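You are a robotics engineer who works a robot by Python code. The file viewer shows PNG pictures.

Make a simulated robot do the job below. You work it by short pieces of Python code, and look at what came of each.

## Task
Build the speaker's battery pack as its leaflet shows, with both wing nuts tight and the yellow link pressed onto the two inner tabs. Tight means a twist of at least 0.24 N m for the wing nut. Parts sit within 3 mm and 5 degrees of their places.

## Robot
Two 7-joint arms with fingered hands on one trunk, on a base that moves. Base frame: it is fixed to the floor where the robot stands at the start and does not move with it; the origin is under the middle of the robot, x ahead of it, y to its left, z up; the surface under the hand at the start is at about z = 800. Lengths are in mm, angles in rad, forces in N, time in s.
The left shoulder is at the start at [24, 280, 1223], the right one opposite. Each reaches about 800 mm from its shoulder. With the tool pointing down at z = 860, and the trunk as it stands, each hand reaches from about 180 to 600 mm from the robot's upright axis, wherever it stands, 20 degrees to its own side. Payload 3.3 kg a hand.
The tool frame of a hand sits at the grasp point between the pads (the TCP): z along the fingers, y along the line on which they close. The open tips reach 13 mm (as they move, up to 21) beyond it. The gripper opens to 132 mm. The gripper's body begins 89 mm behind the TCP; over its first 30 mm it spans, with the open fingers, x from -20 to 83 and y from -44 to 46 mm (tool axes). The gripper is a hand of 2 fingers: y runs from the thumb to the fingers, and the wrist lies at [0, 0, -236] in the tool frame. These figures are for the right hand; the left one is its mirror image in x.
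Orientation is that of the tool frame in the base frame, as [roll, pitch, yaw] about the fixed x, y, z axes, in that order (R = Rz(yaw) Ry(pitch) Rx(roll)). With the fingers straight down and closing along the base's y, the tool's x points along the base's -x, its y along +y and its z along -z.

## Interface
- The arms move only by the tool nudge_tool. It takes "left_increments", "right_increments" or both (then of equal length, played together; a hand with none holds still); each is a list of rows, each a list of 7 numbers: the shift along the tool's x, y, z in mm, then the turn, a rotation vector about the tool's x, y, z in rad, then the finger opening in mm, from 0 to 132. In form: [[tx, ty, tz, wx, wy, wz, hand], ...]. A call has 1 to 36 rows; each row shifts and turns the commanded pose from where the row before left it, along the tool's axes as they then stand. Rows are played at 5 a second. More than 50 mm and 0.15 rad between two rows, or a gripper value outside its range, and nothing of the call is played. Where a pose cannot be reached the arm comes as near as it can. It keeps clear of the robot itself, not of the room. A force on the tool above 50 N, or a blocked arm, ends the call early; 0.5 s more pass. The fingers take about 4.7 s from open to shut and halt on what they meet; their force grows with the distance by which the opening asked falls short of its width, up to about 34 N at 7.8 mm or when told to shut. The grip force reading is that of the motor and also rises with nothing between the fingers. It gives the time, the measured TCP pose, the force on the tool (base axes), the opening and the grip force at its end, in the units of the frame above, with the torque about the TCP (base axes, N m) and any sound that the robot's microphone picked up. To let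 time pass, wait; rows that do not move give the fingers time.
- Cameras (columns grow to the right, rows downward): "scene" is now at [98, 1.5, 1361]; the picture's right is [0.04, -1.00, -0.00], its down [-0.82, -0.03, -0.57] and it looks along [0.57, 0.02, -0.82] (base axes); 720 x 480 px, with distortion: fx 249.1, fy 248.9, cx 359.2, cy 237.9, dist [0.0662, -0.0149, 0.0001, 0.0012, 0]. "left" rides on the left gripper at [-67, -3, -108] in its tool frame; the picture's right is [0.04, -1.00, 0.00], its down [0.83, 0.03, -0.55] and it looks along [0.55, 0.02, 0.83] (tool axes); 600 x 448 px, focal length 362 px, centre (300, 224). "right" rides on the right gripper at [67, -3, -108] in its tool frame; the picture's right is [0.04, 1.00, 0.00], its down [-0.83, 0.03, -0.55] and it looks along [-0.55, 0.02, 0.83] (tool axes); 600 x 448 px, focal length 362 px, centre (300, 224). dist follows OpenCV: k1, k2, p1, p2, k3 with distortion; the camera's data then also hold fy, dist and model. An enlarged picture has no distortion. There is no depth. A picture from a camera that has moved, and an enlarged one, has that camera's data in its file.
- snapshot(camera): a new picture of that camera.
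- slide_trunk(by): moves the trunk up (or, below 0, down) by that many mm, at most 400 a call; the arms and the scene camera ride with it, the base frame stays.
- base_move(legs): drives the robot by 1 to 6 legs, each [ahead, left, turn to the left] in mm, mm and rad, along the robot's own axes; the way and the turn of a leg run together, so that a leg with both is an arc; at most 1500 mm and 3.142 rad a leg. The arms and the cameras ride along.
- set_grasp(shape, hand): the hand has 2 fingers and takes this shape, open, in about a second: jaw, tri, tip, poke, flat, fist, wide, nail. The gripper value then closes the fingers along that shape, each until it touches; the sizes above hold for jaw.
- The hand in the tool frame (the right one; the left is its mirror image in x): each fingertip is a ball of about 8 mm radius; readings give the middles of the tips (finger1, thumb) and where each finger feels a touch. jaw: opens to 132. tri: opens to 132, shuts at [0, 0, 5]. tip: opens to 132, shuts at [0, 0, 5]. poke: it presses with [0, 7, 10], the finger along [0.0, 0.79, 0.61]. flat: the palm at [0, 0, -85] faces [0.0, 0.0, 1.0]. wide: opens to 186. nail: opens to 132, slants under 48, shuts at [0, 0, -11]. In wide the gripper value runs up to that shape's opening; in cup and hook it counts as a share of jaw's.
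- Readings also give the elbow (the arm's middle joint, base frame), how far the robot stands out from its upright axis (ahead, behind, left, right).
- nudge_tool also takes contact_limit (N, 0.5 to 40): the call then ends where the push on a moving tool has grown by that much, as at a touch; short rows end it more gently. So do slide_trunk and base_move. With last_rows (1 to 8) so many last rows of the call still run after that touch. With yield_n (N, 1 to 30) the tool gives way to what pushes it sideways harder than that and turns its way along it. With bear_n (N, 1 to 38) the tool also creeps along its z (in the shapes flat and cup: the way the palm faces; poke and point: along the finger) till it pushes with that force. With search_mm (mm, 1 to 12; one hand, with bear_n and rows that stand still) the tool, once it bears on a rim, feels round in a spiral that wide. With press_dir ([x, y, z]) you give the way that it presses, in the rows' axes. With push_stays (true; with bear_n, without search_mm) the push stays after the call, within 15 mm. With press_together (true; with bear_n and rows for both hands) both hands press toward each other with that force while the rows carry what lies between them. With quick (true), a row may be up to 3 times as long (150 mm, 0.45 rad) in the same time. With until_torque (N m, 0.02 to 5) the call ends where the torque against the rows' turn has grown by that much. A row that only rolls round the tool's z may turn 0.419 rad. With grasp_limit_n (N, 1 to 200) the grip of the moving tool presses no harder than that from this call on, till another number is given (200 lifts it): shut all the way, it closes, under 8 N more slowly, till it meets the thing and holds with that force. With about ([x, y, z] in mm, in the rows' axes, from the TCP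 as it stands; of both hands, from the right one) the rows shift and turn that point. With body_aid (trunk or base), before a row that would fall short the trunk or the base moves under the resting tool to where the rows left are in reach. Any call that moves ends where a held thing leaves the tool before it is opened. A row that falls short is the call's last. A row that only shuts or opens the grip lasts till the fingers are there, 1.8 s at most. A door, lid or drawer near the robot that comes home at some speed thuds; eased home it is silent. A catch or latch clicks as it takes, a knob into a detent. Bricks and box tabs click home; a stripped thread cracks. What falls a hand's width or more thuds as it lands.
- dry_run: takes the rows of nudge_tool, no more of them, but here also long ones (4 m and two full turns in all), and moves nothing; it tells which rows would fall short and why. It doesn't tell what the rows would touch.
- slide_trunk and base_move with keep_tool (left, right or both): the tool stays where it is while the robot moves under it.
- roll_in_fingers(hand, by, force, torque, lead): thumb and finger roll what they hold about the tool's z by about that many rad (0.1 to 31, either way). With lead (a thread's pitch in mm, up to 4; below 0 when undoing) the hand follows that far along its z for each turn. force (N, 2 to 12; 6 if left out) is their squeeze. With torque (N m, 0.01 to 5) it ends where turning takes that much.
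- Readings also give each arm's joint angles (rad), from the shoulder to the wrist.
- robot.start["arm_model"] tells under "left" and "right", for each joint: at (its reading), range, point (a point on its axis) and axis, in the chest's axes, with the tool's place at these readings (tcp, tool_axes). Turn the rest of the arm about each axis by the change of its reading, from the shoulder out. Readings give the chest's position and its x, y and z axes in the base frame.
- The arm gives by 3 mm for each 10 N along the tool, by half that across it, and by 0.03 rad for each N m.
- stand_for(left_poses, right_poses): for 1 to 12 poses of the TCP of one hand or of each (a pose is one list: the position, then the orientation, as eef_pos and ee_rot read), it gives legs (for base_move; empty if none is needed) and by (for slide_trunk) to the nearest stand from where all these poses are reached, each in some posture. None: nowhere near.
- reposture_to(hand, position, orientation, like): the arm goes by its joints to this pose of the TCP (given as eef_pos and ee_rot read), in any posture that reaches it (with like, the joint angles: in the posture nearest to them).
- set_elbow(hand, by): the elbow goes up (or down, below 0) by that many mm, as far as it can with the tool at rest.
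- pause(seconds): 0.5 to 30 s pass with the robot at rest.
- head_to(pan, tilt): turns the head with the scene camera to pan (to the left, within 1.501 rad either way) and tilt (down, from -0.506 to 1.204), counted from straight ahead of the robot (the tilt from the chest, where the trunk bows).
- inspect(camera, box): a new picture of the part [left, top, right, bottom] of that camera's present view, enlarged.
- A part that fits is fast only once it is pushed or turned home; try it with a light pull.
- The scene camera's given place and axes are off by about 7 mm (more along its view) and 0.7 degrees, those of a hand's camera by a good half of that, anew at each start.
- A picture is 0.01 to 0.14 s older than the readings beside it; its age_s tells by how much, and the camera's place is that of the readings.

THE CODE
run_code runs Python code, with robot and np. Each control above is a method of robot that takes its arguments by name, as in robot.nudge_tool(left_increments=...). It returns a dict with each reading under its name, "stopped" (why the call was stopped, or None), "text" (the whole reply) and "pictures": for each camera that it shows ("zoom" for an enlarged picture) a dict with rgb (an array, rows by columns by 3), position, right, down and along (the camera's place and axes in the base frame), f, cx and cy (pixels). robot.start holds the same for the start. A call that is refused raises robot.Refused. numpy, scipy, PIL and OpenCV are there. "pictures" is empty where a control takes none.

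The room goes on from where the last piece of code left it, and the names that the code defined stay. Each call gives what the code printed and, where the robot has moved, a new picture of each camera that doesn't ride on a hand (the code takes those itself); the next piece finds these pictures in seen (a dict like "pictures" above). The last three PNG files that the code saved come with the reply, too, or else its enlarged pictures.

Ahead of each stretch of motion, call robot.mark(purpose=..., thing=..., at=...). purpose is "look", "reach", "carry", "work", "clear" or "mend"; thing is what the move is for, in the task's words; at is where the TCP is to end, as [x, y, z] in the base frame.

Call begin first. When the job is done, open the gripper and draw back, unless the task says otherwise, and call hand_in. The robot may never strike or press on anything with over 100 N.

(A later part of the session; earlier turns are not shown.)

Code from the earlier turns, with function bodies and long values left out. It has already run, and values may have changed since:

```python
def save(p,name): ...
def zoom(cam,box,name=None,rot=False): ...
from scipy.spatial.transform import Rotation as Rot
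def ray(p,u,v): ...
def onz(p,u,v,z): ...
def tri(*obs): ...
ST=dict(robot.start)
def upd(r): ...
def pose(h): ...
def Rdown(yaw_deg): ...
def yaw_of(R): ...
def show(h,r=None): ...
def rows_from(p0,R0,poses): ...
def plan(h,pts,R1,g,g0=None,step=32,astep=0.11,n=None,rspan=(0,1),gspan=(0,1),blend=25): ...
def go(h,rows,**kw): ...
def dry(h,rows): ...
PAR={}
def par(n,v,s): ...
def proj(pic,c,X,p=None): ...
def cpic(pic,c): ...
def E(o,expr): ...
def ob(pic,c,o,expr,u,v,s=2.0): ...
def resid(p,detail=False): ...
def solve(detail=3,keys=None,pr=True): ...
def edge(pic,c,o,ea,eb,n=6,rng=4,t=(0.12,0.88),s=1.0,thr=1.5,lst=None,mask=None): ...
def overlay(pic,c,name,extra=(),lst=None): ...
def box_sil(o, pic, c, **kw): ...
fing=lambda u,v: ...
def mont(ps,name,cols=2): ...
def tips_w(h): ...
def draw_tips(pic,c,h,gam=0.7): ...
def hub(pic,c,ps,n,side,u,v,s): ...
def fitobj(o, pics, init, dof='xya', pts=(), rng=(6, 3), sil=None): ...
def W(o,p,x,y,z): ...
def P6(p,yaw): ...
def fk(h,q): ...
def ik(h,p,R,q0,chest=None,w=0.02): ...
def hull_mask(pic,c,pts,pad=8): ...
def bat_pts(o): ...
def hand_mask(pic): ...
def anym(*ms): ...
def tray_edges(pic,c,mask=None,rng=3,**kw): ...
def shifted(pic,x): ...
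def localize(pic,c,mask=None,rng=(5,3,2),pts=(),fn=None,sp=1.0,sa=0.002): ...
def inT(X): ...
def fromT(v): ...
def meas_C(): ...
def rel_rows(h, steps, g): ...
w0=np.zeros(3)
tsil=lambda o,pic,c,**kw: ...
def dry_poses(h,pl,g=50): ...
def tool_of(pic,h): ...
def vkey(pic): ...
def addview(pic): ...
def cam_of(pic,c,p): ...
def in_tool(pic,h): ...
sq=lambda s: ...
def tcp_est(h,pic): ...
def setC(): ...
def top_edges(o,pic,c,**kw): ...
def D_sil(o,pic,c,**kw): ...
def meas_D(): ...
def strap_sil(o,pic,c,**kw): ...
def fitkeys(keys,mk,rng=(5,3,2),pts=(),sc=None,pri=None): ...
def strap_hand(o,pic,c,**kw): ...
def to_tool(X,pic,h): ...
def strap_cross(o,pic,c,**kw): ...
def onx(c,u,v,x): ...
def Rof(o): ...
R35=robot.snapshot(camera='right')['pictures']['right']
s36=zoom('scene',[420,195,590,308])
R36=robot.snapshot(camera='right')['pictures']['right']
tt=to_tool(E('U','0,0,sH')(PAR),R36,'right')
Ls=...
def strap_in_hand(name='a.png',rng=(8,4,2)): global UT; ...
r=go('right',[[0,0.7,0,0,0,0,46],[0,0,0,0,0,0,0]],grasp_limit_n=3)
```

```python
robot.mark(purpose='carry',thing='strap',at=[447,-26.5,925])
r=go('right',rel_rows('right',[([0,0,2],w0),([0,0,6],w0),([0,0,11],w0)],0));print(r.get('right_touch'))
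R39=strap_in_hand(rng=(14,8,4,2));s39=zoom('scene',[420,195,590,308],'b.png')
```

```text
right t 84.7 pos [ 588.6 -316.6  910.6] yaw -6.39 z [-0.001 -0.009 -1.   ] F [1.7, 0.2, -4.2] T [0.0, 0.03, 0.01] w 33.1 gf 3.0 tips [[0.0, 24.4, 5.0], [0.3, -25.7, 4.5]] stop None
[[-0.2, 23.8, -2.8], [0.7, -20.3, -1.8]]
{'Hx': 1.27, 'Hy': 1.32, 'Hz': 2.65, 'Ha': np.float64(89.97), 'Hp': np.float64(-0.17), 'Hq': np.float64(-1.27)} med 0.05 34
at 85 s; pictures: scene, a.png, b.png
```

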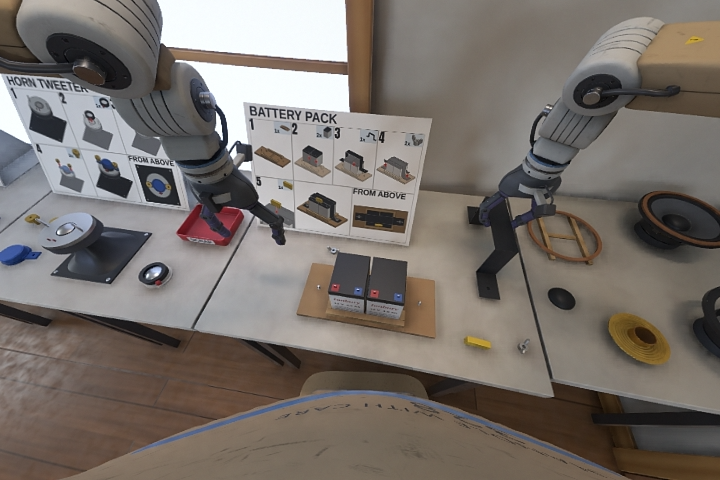

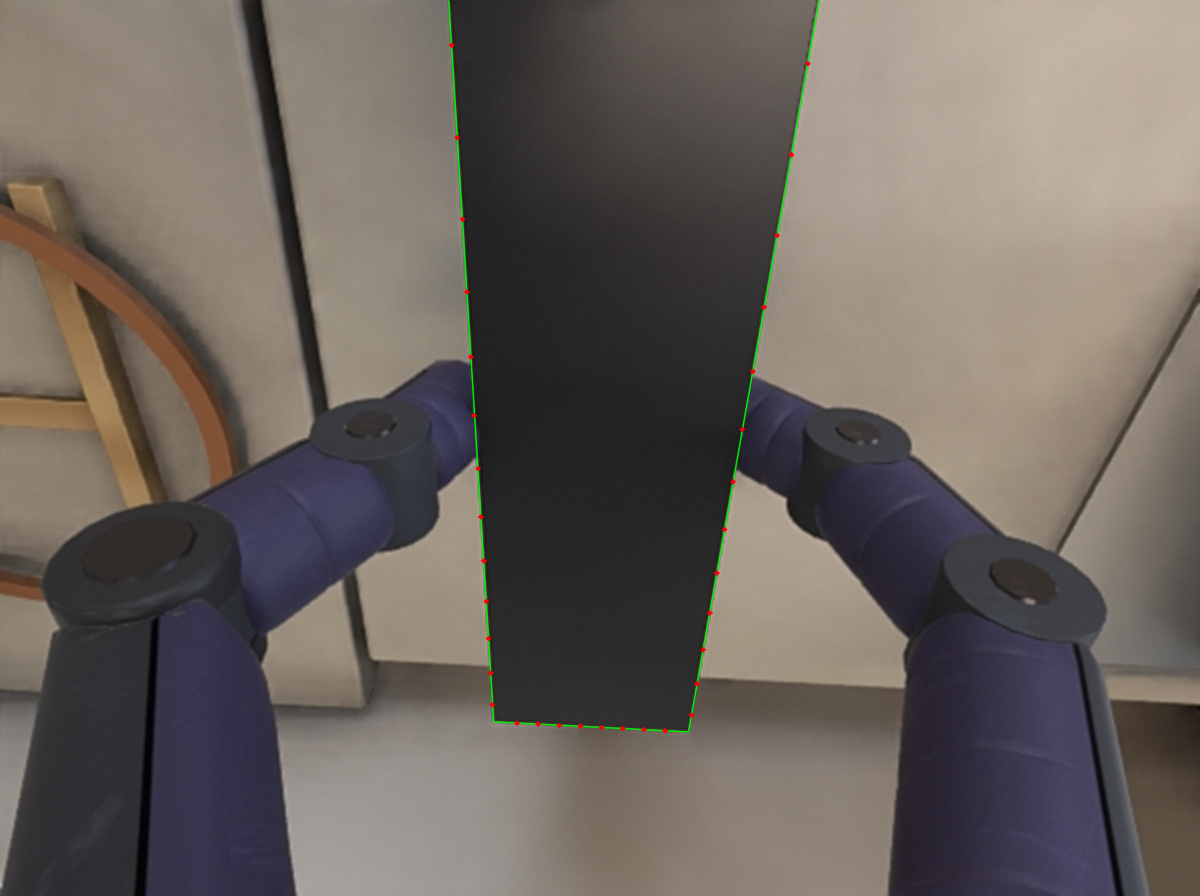

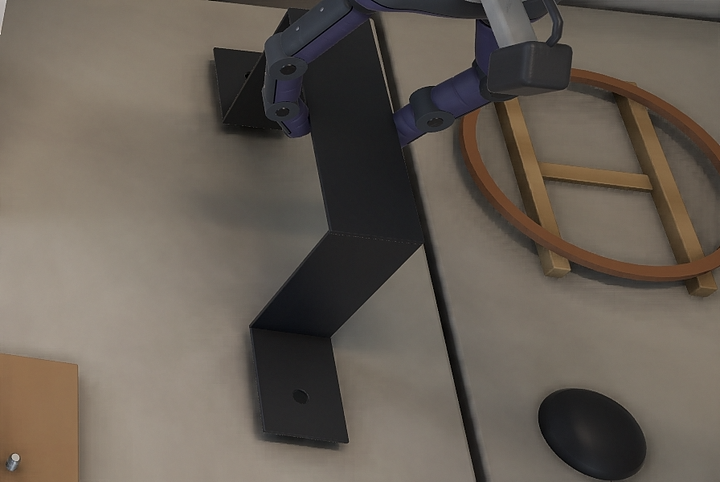

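```python
setC();c0=E('T','0,-37,0')(PAR);PAR.update(Dx=c0[0],Dy=c0[1],Dz=11.5,Da=PAR['Ta'],Dp=0,Dq=0)
s40=zoom('scene',[290,240,445,345]);bm=lambda pic,c:anym(hull_mask(pic,c,bat_pts('C')+bat_pts('D')))
fitobj('T',[(s40,'scene',bm(s40,'scene'))],{},sil=tsil,rng=(4,2))
def hand_for_strap(zfoot):
    Rh=Rot.from_euler('z',PAR['Ta']+np.pi)*Rof('H').inv()   # upright tool frame -> world
    top=np.array([PAR['Tx'],PAR['Ty'],zfoot+PAR['sH']])
    return top-Rh.apply([PAR['Hx'],PAR['Hy'],PAR['Hz']]),Rh*Rdown(0)
p1,R1=hand_for_strap(930);print(p1,yaw_of(R1))
rows=plan('right',[[560,-315,960],[468,-290,p1[2]+2],p1],R1,0,step=19,astep=0.08,rspan=(0.1,0.9),blend=45);print(len(rows));dry('right',rows)
p,R=pose('right')
for rw in rows:
    p=p+R.apply(rw[:3]);R=R*Rot.from_rotvec(rw[3:6]);print(p.round(),(p+R.apply([-138,0,101])).round(),inT(p+R.apply([-138,22,101])).round())
```

```text
T {'x': 447.28, 'y': -26.63, 'a': np.float64(-7.65)} med 0.13 41
[ 448.473  -28.076 1031.208] 82.37847384342031
27
every row is in reach
right fingertips at the last pose, as now bent (base frame): [[427.0, -26.0, 1026.0], [476.0, -33.0, 1027.0]]
[ 586. -316.  916.] [ 723. -333.  815.] [ 313. -245.   14.]
[ 580. -316.  925.] [ 717. -332.  824.] [ 308. -245.   24.]
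[ 571. -316.  940.] [ 708. -332.  839.] [ 299. -246.   39.]
[ 561. -314.  954.] [ 699. -325.  853.] [ 288. -240.   52.]
[ 550. -312.  966.] [ 688. -312.  865.] [ 273. -229.   65.]
[ 537. -309.  978.] [ 675. -298.  877.] [ 257. -218.   76.]
[ 525. -305.  988.] [ 661. -285.  887.] [ 240. -206.   87.]
[ 511. -302.  999.] [ 646. -271.  898.] [ 221. -195.   97.]
[ 498. -298. 1009.] [ 630. -257.  908.] [ 202. -184.  108.]
[ 486. -292. 1019.] [ 614. -240.  918.] [ 183. -170.  117.]
[ 476. -281. 1026.] [ 599. -219.  926.] [ 164. -153.  125.]
[ 469. -266. 1031.] [ 587. -195.  930.] [ 147. -132.  130.]
[ 465. -249. 1033.] [ 578. -170.  932.] [ 134. -109.  131.]
[ 464. -232. 1033.] [ 570. -144.  932.] [121. -86. 131.]
[ 462. -215. 1033.] [ 562. -120.  932.] [109. -63. 131.]
[ 461. -198. 1033.] [553. -95. 932.] [ 95. -42. 131.]
[ 460. -181. 1032.] [543. -71. 931.] [ 82. -21. 131.]
[ 459. -164. 1032.] [533. -48. 931.] [ 68.  -1. 131.]
[ 457. -147. 1032.] [523. -26. 931.] [ 54.  18. 130.]
[ 456. -130. 1032.] [512.  -4. 931.] [ 40.  37. 130.]
[ 455. -113. 1032.] [501.  17. 931.] [ 26.  54. 130.]
[ 454.  -96. 1032.] [490.  37. 930.] [ 12.  71. 130.]
[ 452.  -79. 1032.] [478.  56. 930.] [ -3.  87. 130.]
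[ 451.  -62. 1031.] [472.  74. 930.] [-11. 103. 129.]
[ 450.  -45. 1031.] [470.  91. 930.] [-15. 120. 129.]
[ 449.  -34. 1031.] [469. 102. 930.] [-17. 131. 129.]
[ 448.  -28. 1031.] [469. 108. 930.] [-18. 136. 129.]
at 85 s; pictures: scene, 204_zoom.png
```

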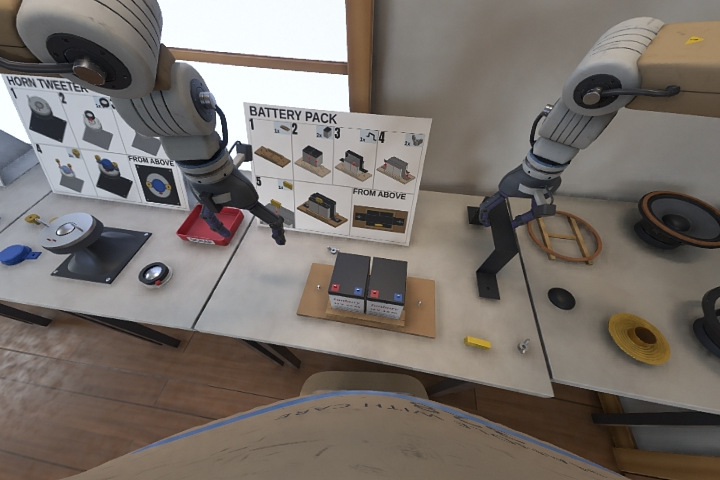

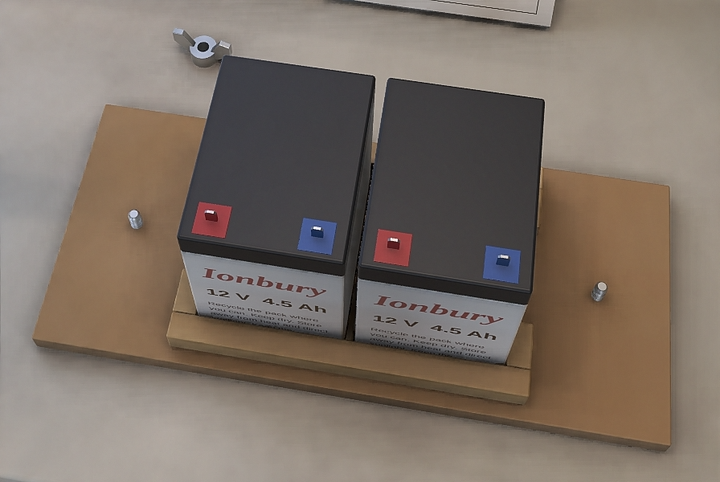

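```python
robot.mark(purpose='carry',thing='strap',at=[448.5,-28,926])
r=go('right',rows);print(r.get('right_touch'),[l for l in r['text'].split('\n') if 'reach' in l or 'sound' in l])
R41=strap_in_hand(rng=(10,6,3,2));s41=zoom('scene',[260,215,490,368],'b.png');L41=robot.snapshot(camera='left')['pictures']['left'];save(L41,'c.png')
```

```text
right t 91.2 pos [ 449.6  -30.6 1031.7] yaw 82.42 z [ 0.027 -0.003 -1.   ] F [-0.7, 0.1, -4.1] T [0.01, -0.03, -0.03] w 33.2 gf 3.2 tips [[0.1, 24.7, 4.8], [0.3, -25.7, 4.5]] stop None
[[0.7, 24.2, -2.9], [-0.4, -19.9, -0.4]] []
{'Hx': 1.47, 'Hy': 1.51, 'Hz': 2.33, 'Ha': np.float64(89.92), 'Hp': np.float64(0.12), 'Hq': np.float64(-2.03)} med 0.07 34
at 91 s; pictures: scene, a.png, b.png, c.png
```

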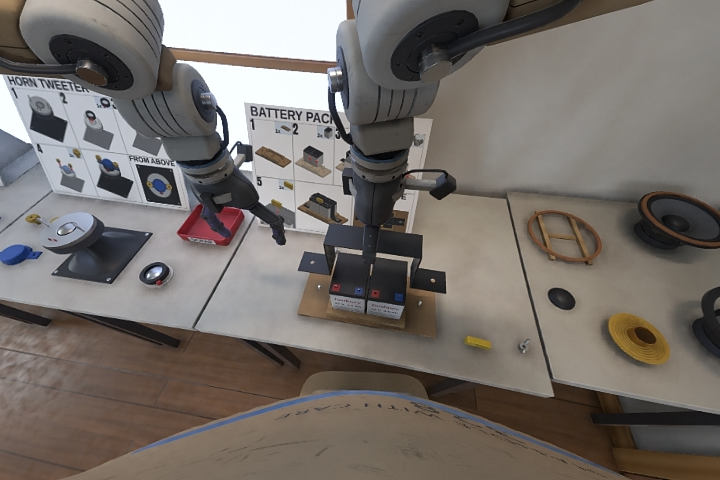

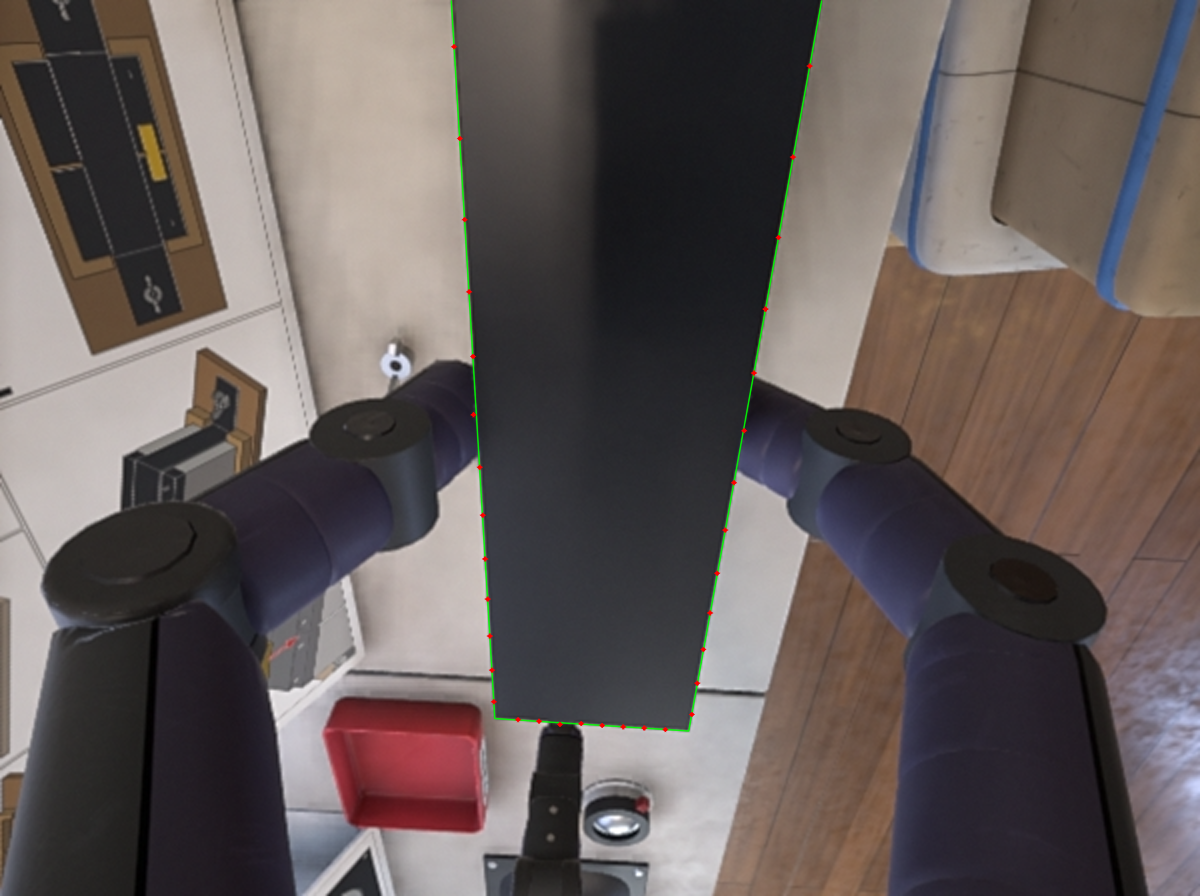

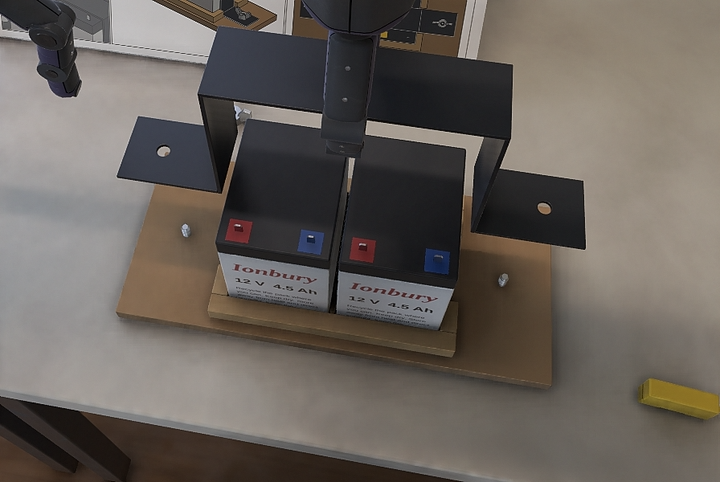

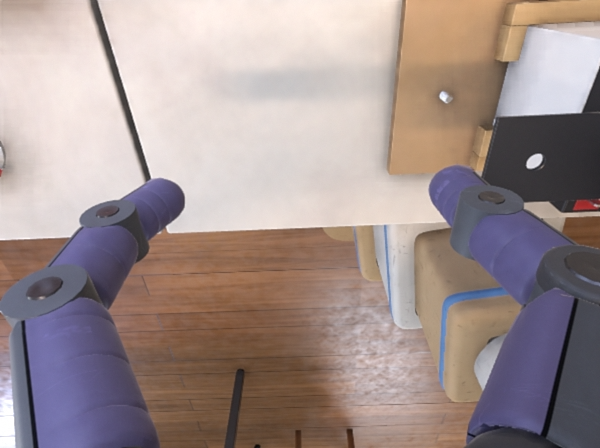

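```python
def strap_pts(o):
    f=lambda L:[E(o,e)(PAR) for e in L]
    return [f([f'{a}*sw,{b}*sl,{c}*sH' for a in(-1,1) for b in(-1,1) for c in(0,1)]),f([f'{a}*sw,{b}*se,0' for a in(-1,1) for b in(-1,1)])]
def all_mask(pic,c,o='V'):
    return anym(hull_mask(pic,c,bat_pts('C')+bat_pts('D'),5),*[hull_mask(pic,c,q,8) for q in strap_pts(o)],hand_mask(pic))
def V_edges(pic,c,L,rg):
    kw=dict(lst=L,rng=rg)
    if c=='scene':
        for s in('','-'):
            edge(pic,c,'V',f'-sw,{s}sl,0',f'-sw,{s}se,0',n=6,t=(.3,.92),**kw);edge(pic,c,'V',f'sw,{s}sl,2',f'sw,{s}se,2',n=5,t=(.5,.92),**kw);edge(pic,c,'V',f'-sw,{s}se,2',f'sw,{s}se,2',n=6,**kw)
            edge(pic,c,'V',f'-sw,{s}sl,sH',f'sw,{s}sl,sH',n=4,t=(.4,.9),**kw)
    else:
        edge(pic,c,'V','sw,sl,0','sw,se,0',n=6,t=(.35,.92),**kw);edge(pic,c,'V','-sw,sl,2','-sw,se,2',n=6,t=(.3,.75),**kw);edge(pic,c,'V','sw,se,0','-sw,se,0',n=6,t=(.1,.55),**kw)
def meas_V():
    setC();c0=E('T','0,-37,0')(PAR);PAR.update(Dx=c0[0],Dy=c0[1],Da=PAR['Ta'])
    pic=strap_in_hand(None);p=tcp_est('right',pic);R=pose('right')[1];Rh=R*Rdown(0).inv()
    Rs=Rh*Rof('H')*Rot.from_euler('z',np.pi);foot=p+Rh.apply([PAR['Hx'],PAR['Hy'],PAR['Hz']])-Rs.apply([0,0,PAR['sH']])
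    e=Rs.as_euler('xyz');PAR.update(Vx=foot[0],Vy=foot[1],Vz=foot[2]-PAR['zt'],Va=e[2],Vp=e[0],Vq=e[1]);print('by hand',inT(foot),np.degrees(e-[0,0,PAR['Ta']]))
    s=zoom('scene',[285,215,460,345]);l=zoom('left',[330,0,600,210])
    s=localize(s,'scene',all_mask(s,'scene'));l=localize(l,'left',all_mask(l,'left'))
    pri={'Vz':(PAR['Vz'],.5),'Vq':(PAR['Vq'],.002),'Vp':(PAR['Vp'],.005)}
    Ls=fitkeys(['Vx','Vy','Vz','Va','Vp','Vq'],lambda L,rg:(V_edges(s,'scene',L,rg),V_edges(l,'left',L,rg)),rng=(9,4,2),pri=pri)
    print('foot in tray',inT(E('V','0,0,0')(PAR)),'dyaw',np.degrees(PAR['Va']-PAR['Ta']),'holes',inT(E('V','0,sy,0')(PAR)),inT(E('V','0,-sy,0')(PAR)))
    overlay(s,'scene','a.png',lst=Ls+s['_L']);overlay(l,'left','b.png',lst=Ls+l['_L'])
meas_V()
```

```text
{'Hx': 1.48, 'Hy': 1.51, 'Hz': 2.32, 'Ha': np.float64(89.92), 'Hp': np.float64(0.12), 'Hq': np.float64(-2.02)} med 0.07 34
by hand [  0.562  -1.03  130.301] [-0.059  0.441 -0.005]
loc scene [-0.09  0.03  0.07] [0.2 0.1 0. ] med 0.25 30
loc left [ 0.21 -0.03 -0.04] [-0.1 -0.3  0. ] med 0.1 13
{'Vx': 447.21, 'Vy': -28.71, 'Vz': 131.75, 'Va': np.float64(-7.62), 'Vp': np.float64(0.31), 'Vq': np.float64(0.46)} med 0.45 54
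foot in tray [  0.214  -2.068 131.749] dyaw 0.028203531079636225 holes [  0.16  112.83  132.375] [   0.268 -116.966  131.123]
at 91 s; pictures: a.png, b.png
```

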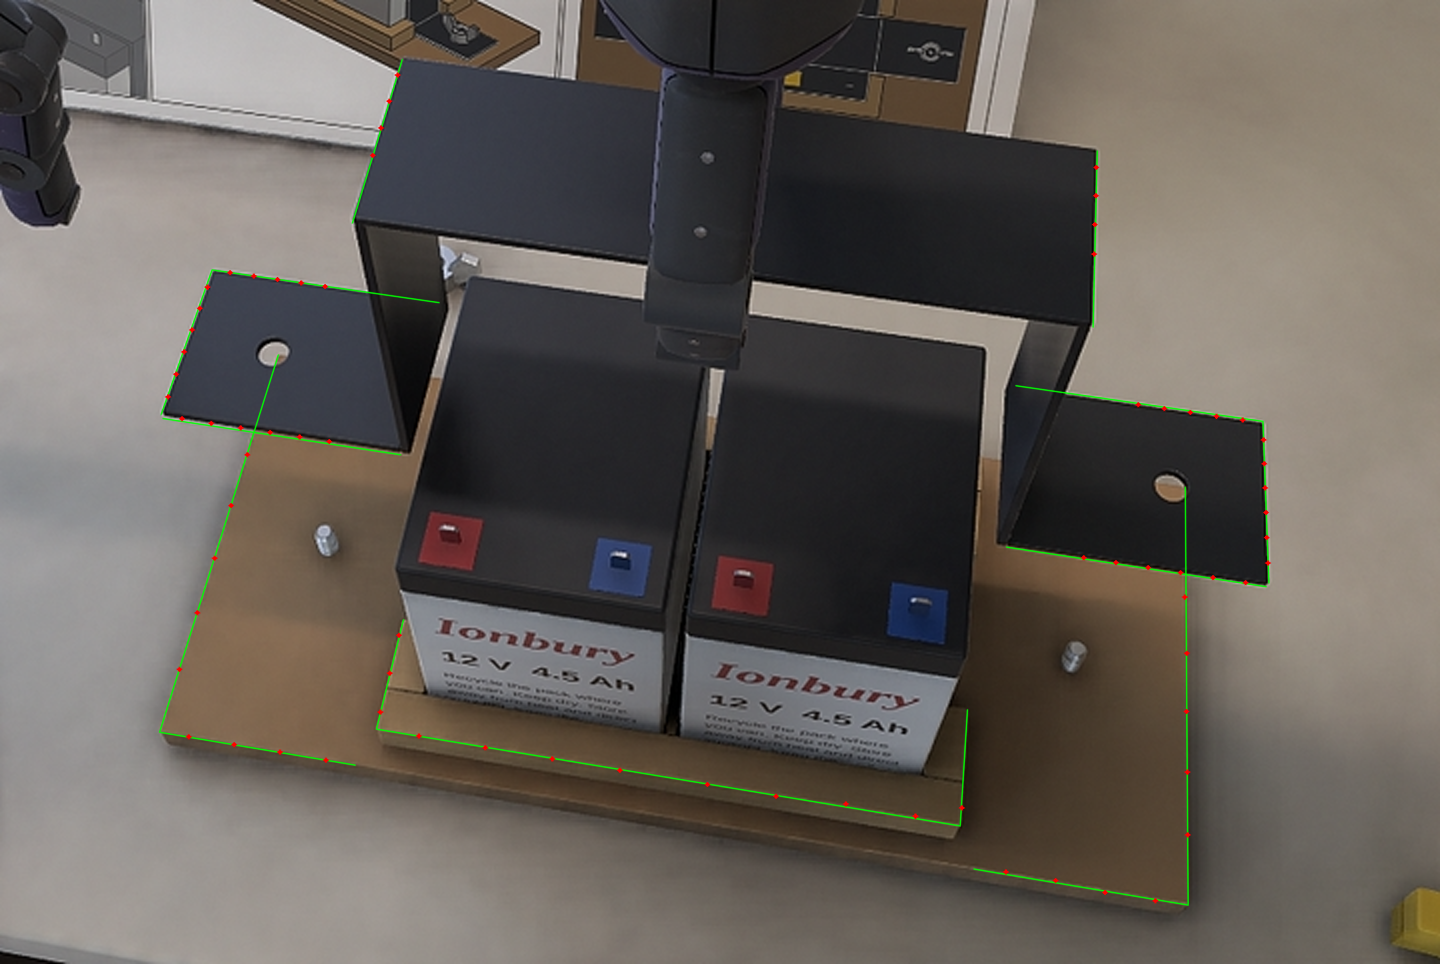

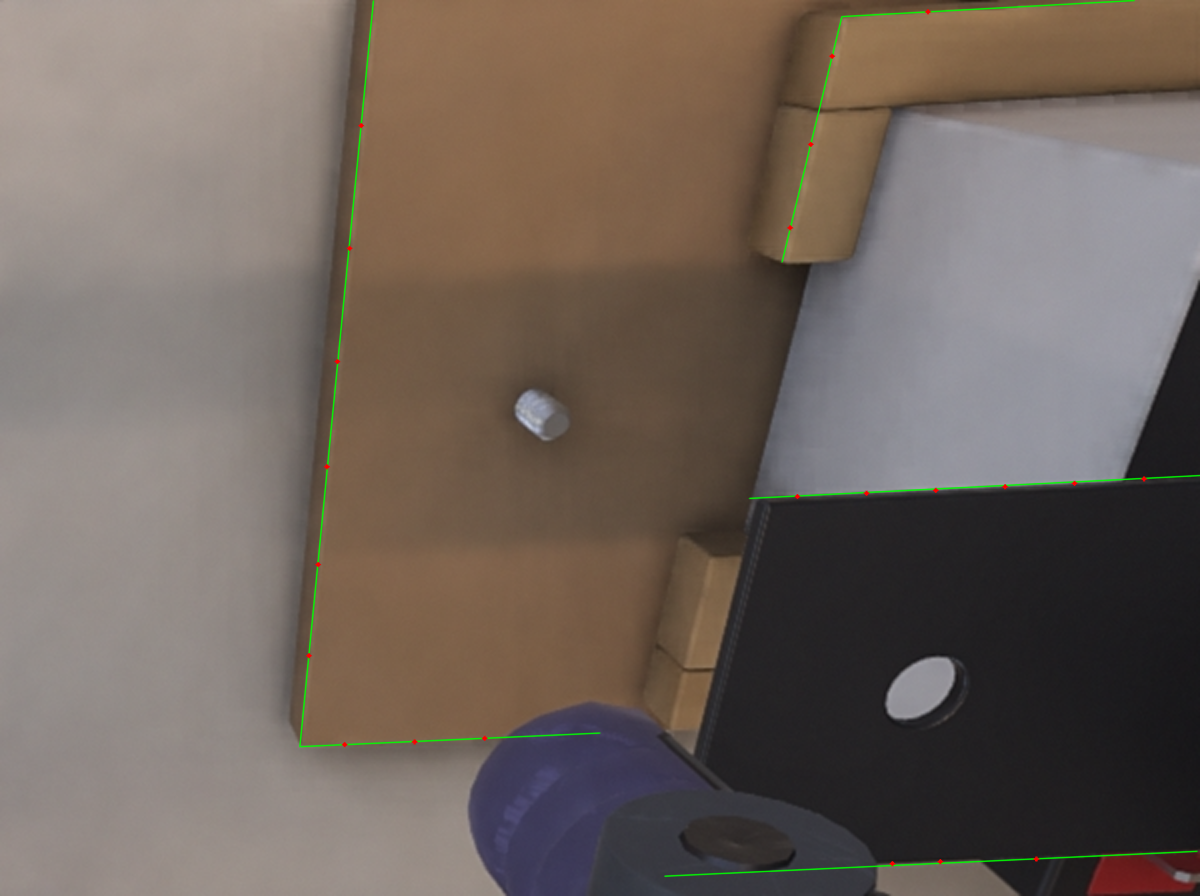

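```python
d=fromT([-0.9,1.9,0]);w=fromT(np.radians([0,-0.45,0]))
r=go('right',rel_rows('right',[(d*t+[0,0,-z],w*t) for t,z in((.4,3),(.8,8),(1,13),(1,15.5))],0))
meas_V()
```

```text
right t 92.3 pos [ 449.8  -26.5 1016.4] yaw 82.42 z [ 0.027 -0.003 -1.   ] F [-0.2, 0.2, -4.2] T [-0.03, -0.03, 0.01] w 33.9 gf 3.5 tips [[0.5, 23.7, 4.9], [-0.2, -26.0, 5.2]] stop None
{'Hx': 1.44, 'Hy': 0.98, 'Hz': 2.53, 'Ha': np.float64(89.87), 'Hp': np.float64(-0.15), 'Hq': np.float64(-2.61)} med 0.05 34
by hand [ -0.589   2.468 115.243] [ 0.213  1.029 -0.053]
loc scene [-0.02  0.05 -0.01] [ 0.2  0.  -0.1] med 0.24 28
loc left [ 0.21 -0.03 -0.05] [-0.  -0.2  0.2] med 0.1 13
{'Vx': 445.94, 'Vy': -26.08, 'Vz': 116.62, 'Va': np.float64(-7.68), 'Vp': np.float64(0.62), 'Vq': np.float64(1.04)} med 0.69 61
foot in tray [ -1.402   0.368 116.618] dyaw -0.030473384491234455 holes [ -1.33  115.26  117.862] [  -1.475 -114.525  115.374]
at 92 s; pictures: scene, a.png, b.png
```

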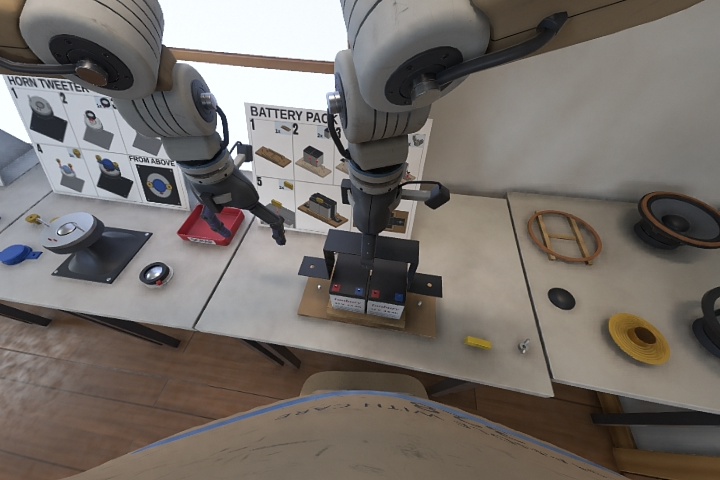

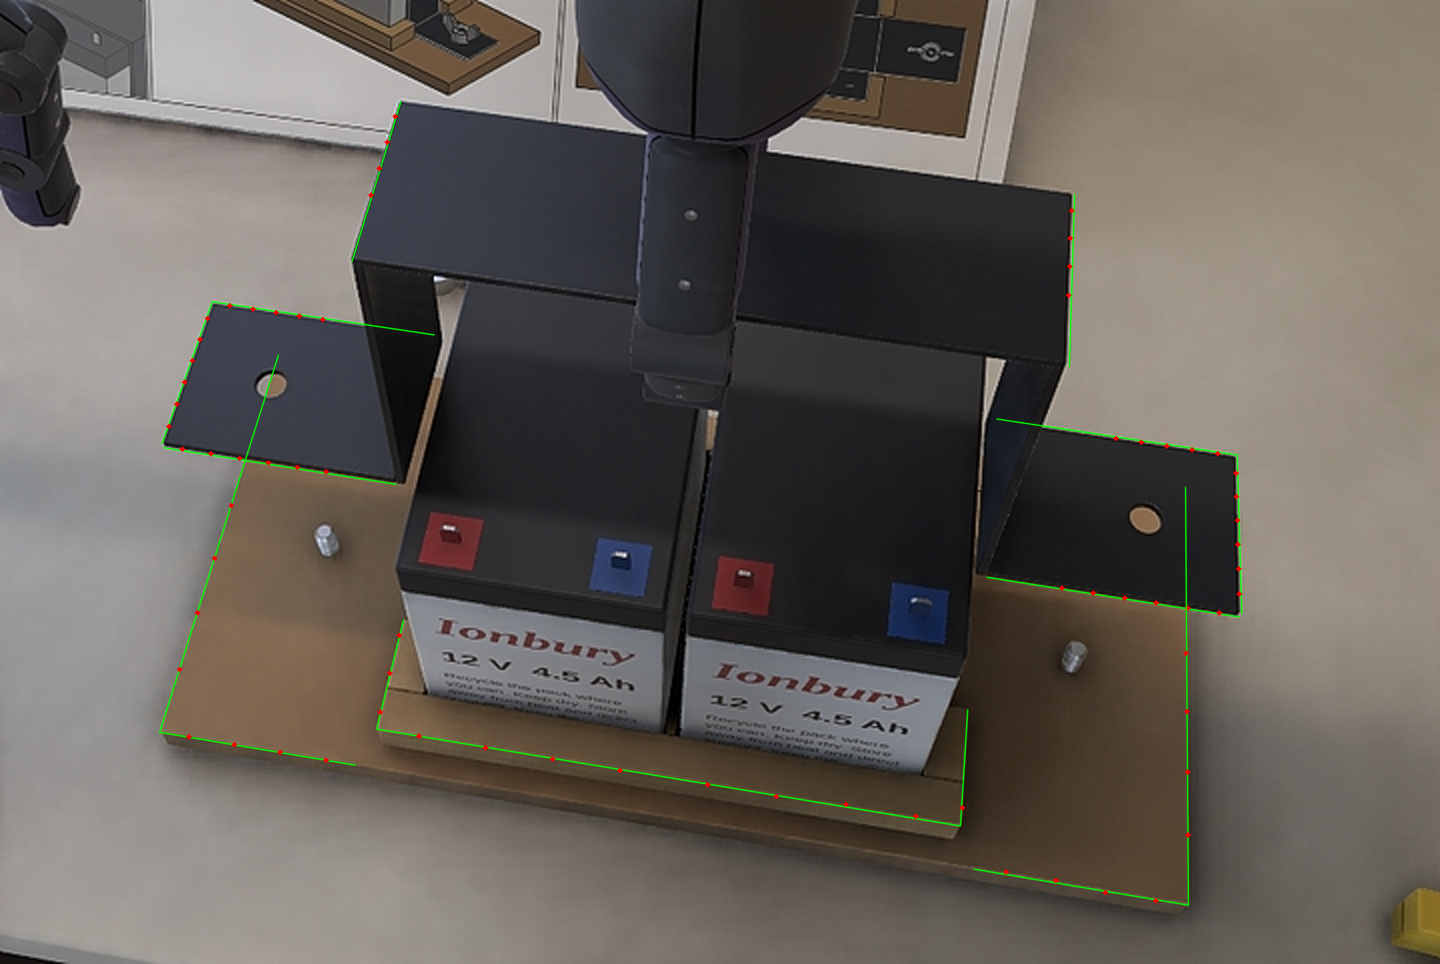

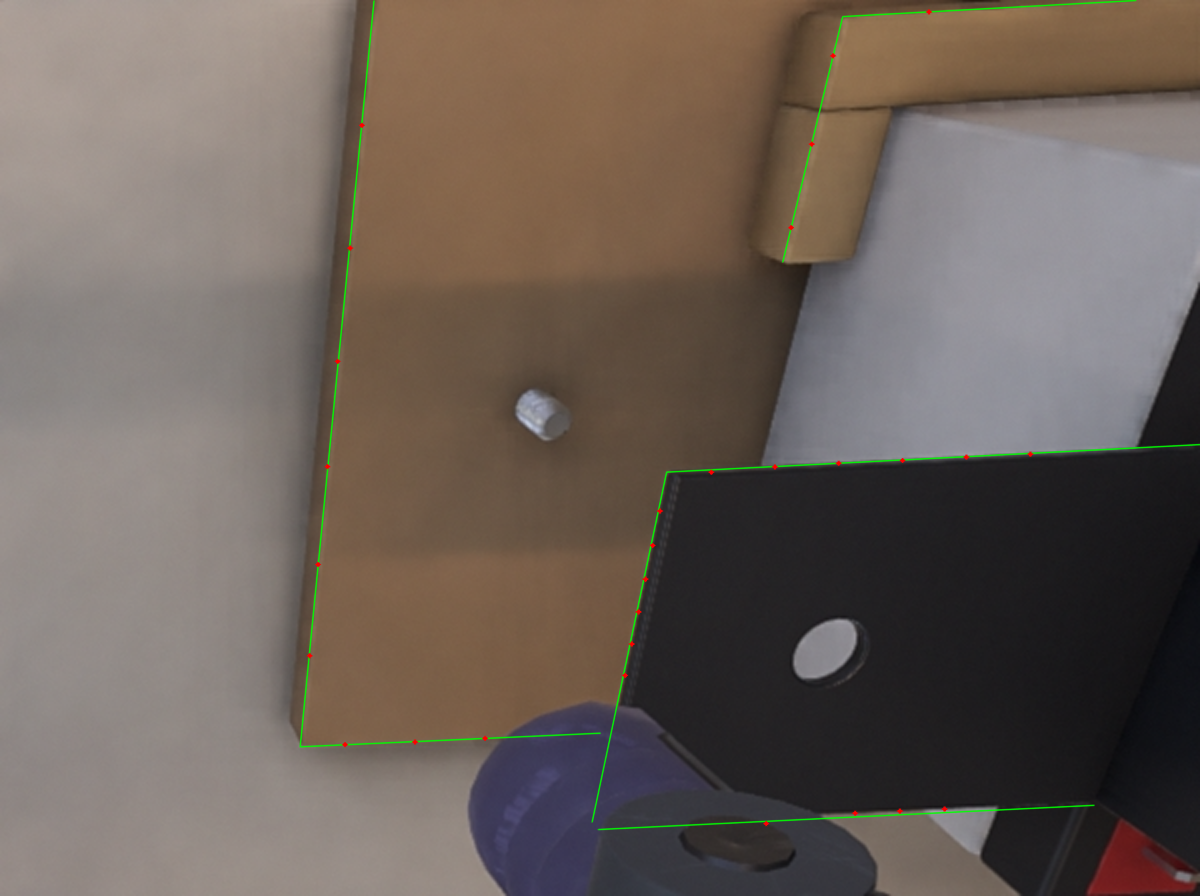

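```python
d=fromT([0.2,0,0]);w=fromT(np.radians([0,-0.7,0]))
r=go('right',rel_rows('right',[(d*t+[0,0,-z],w*t) for t,z in((0,3),(0,7),(.1,12),(.3,27),(.6,42),(.8,57),(1,72),(1,82),(1,86))],0),contact_limit=2.5)
meas_V()
```

```text
right t 96.3 pos [450.9 -26.7 929.3] yaw 82.25 z [ 0.04  -0.004 -0.999] F [0.7, -0.7, -4.6] T [-0.04, -0.06, 0.01] w 34.0 gf 3.3 tips [[0.5, 23.7, 4.9], [-0.2, -26.0, 5.2]] stop None
{'Hx': -0.18, 'Hy': 1.07, 'Hz': 3.35, 'Ha': np.float64(89.8), 'Hp': np.float64(-0.11), 'Hq': np.float64(-3.04)} med 0.41 34
by hand [ 0.955  0.214 28.584] [ 0.173  0.712 -0.297]
loc scene [-0.22  0.09 -0.02] [ 0.5  0.  -1.2] med 0.3 38
loc left [ 0.15 -0.09 -0.16] [-0.  -0.3  0.1] med 0.12 17
{'Vx': 447.96, 'Vy': -27.46, 'Vz': 29.01, 'Va': np.float64(-7.72), 'Vp': np.float64(0.16), 'Vq': np.float64(0.69)} med 0.67 58
foot in tray [ 0.792 -0.728 29.005] dyaw -0.07601458745330834 holes [  0.947 114.17   29.329] [   0.638 -115.627   28.682]
at 96 s; pictures: scene, a.png, b.png
```

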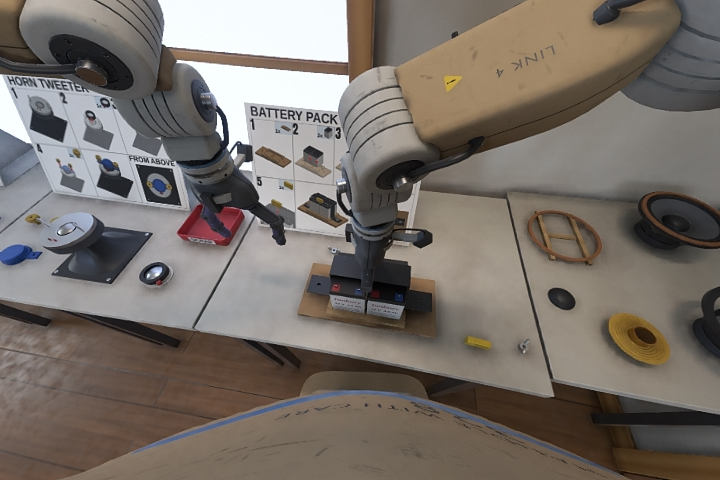

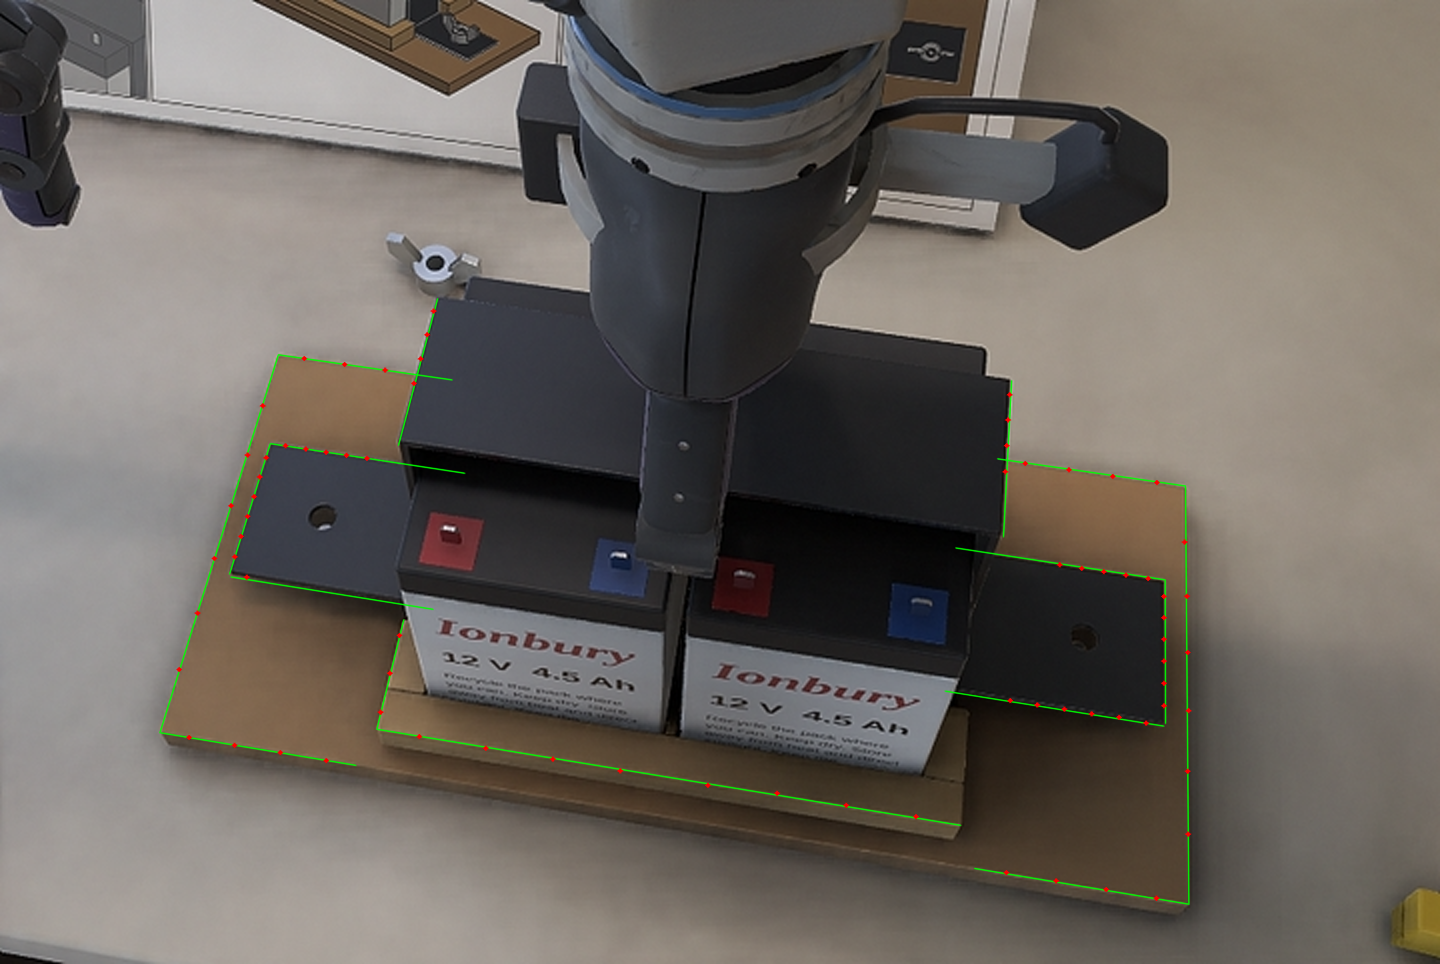

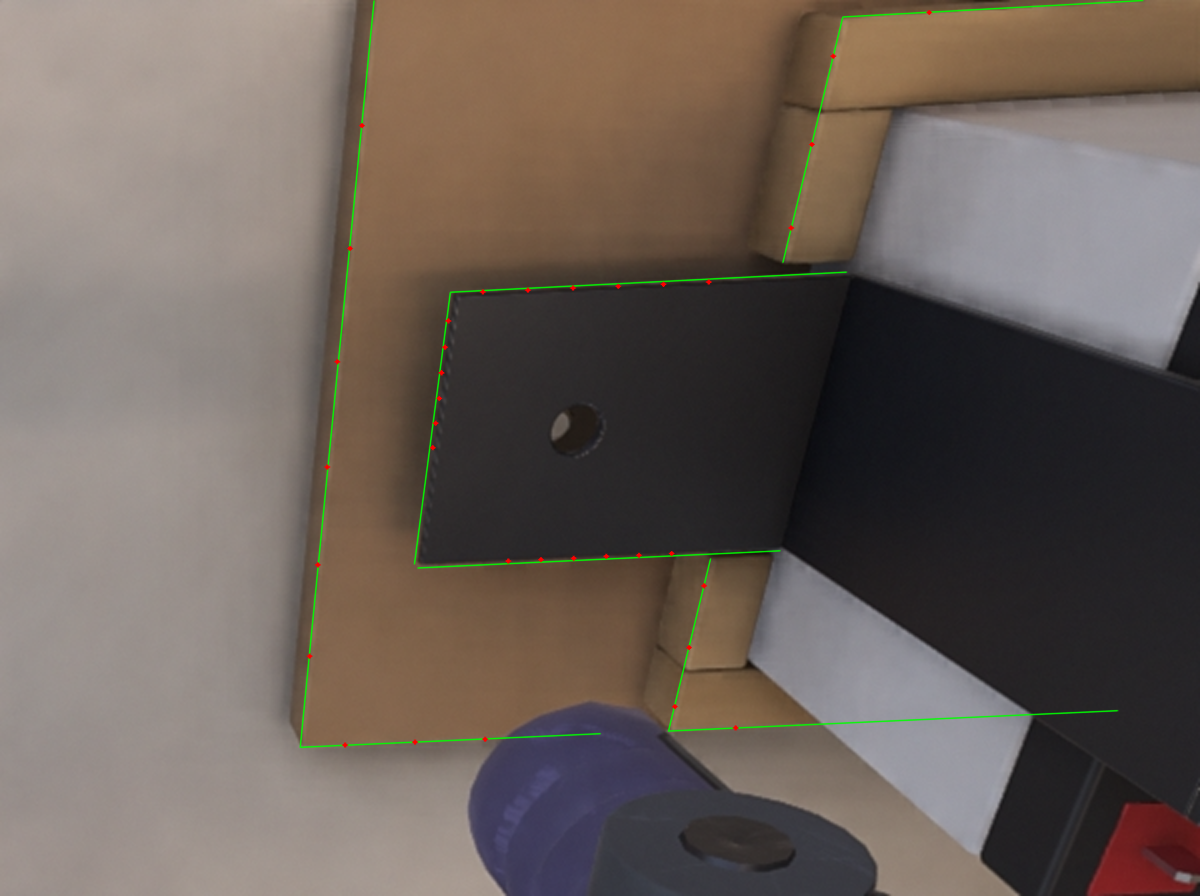

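```python
d=fromT([-0.9,0.6,0])
r=go('right',rel_rows('right',[(d*t+[0,0,-z],w0) for t,z in((.7,1),(1,2.5),(1,4),(1,5.5),(1,6.5),(1,7.5))],0),contact_limit=3)
print(r.get('right_touch'));meas_V()
```

```text
right t 97.7 pos [450.7 -26.9 927.8] yaw 82.25 z [ 0.04  -0.004 -0.999] F [0.7, 0.7, -4.3] T [-0.01, 0.0, -0.01] w 34.9 gf 3.1 tips [[0.0, 24.0, 4.0], [-0.2, -26.0, 5.2]] stop stopped in row 4 (right hand): the force on the tool changed by as much as was asked; the commanded pose now lies on the row's line, as far along as the tool got
[[0.2, 23.1, -3.6], [-0.5, -19.6, 0.3]]
{'Hx': -0.32, 'Hy': 1.09, 'Hz': 3.69, 'Ha': np.float64(89.83), 'Hp': np.float64(-0.04), 'Hq': np.float64(-4.26)} med 0.4 34
by hand [-1.918  0.128 27.472] [ 0.103  1.932 -0.269]
loc scene [-0.23  0.1   0.04] [ 0.5  0.1 -1.3] med 0.23 37
loc left [ 0.2  -0.03 -0.17] [ 0.1 -0.3  0.1] med 0.14 17
{'Vx': 445.03, 'Vy': -26.02, 'Vz': 27.72, 'Va': np.float64(-7.76), 'Vp': np.float64(0.26), 'Vq': np.float64(1.92)} med 0.66 59
foot in tray [-2.306  0.307 27.716] dyaw -0.10977329997795755 holes [ -2.077 115.205  28.239] [  -2.535 -114.591   27.193]
at 98 s; pictures: scene, a.png, b.png
```

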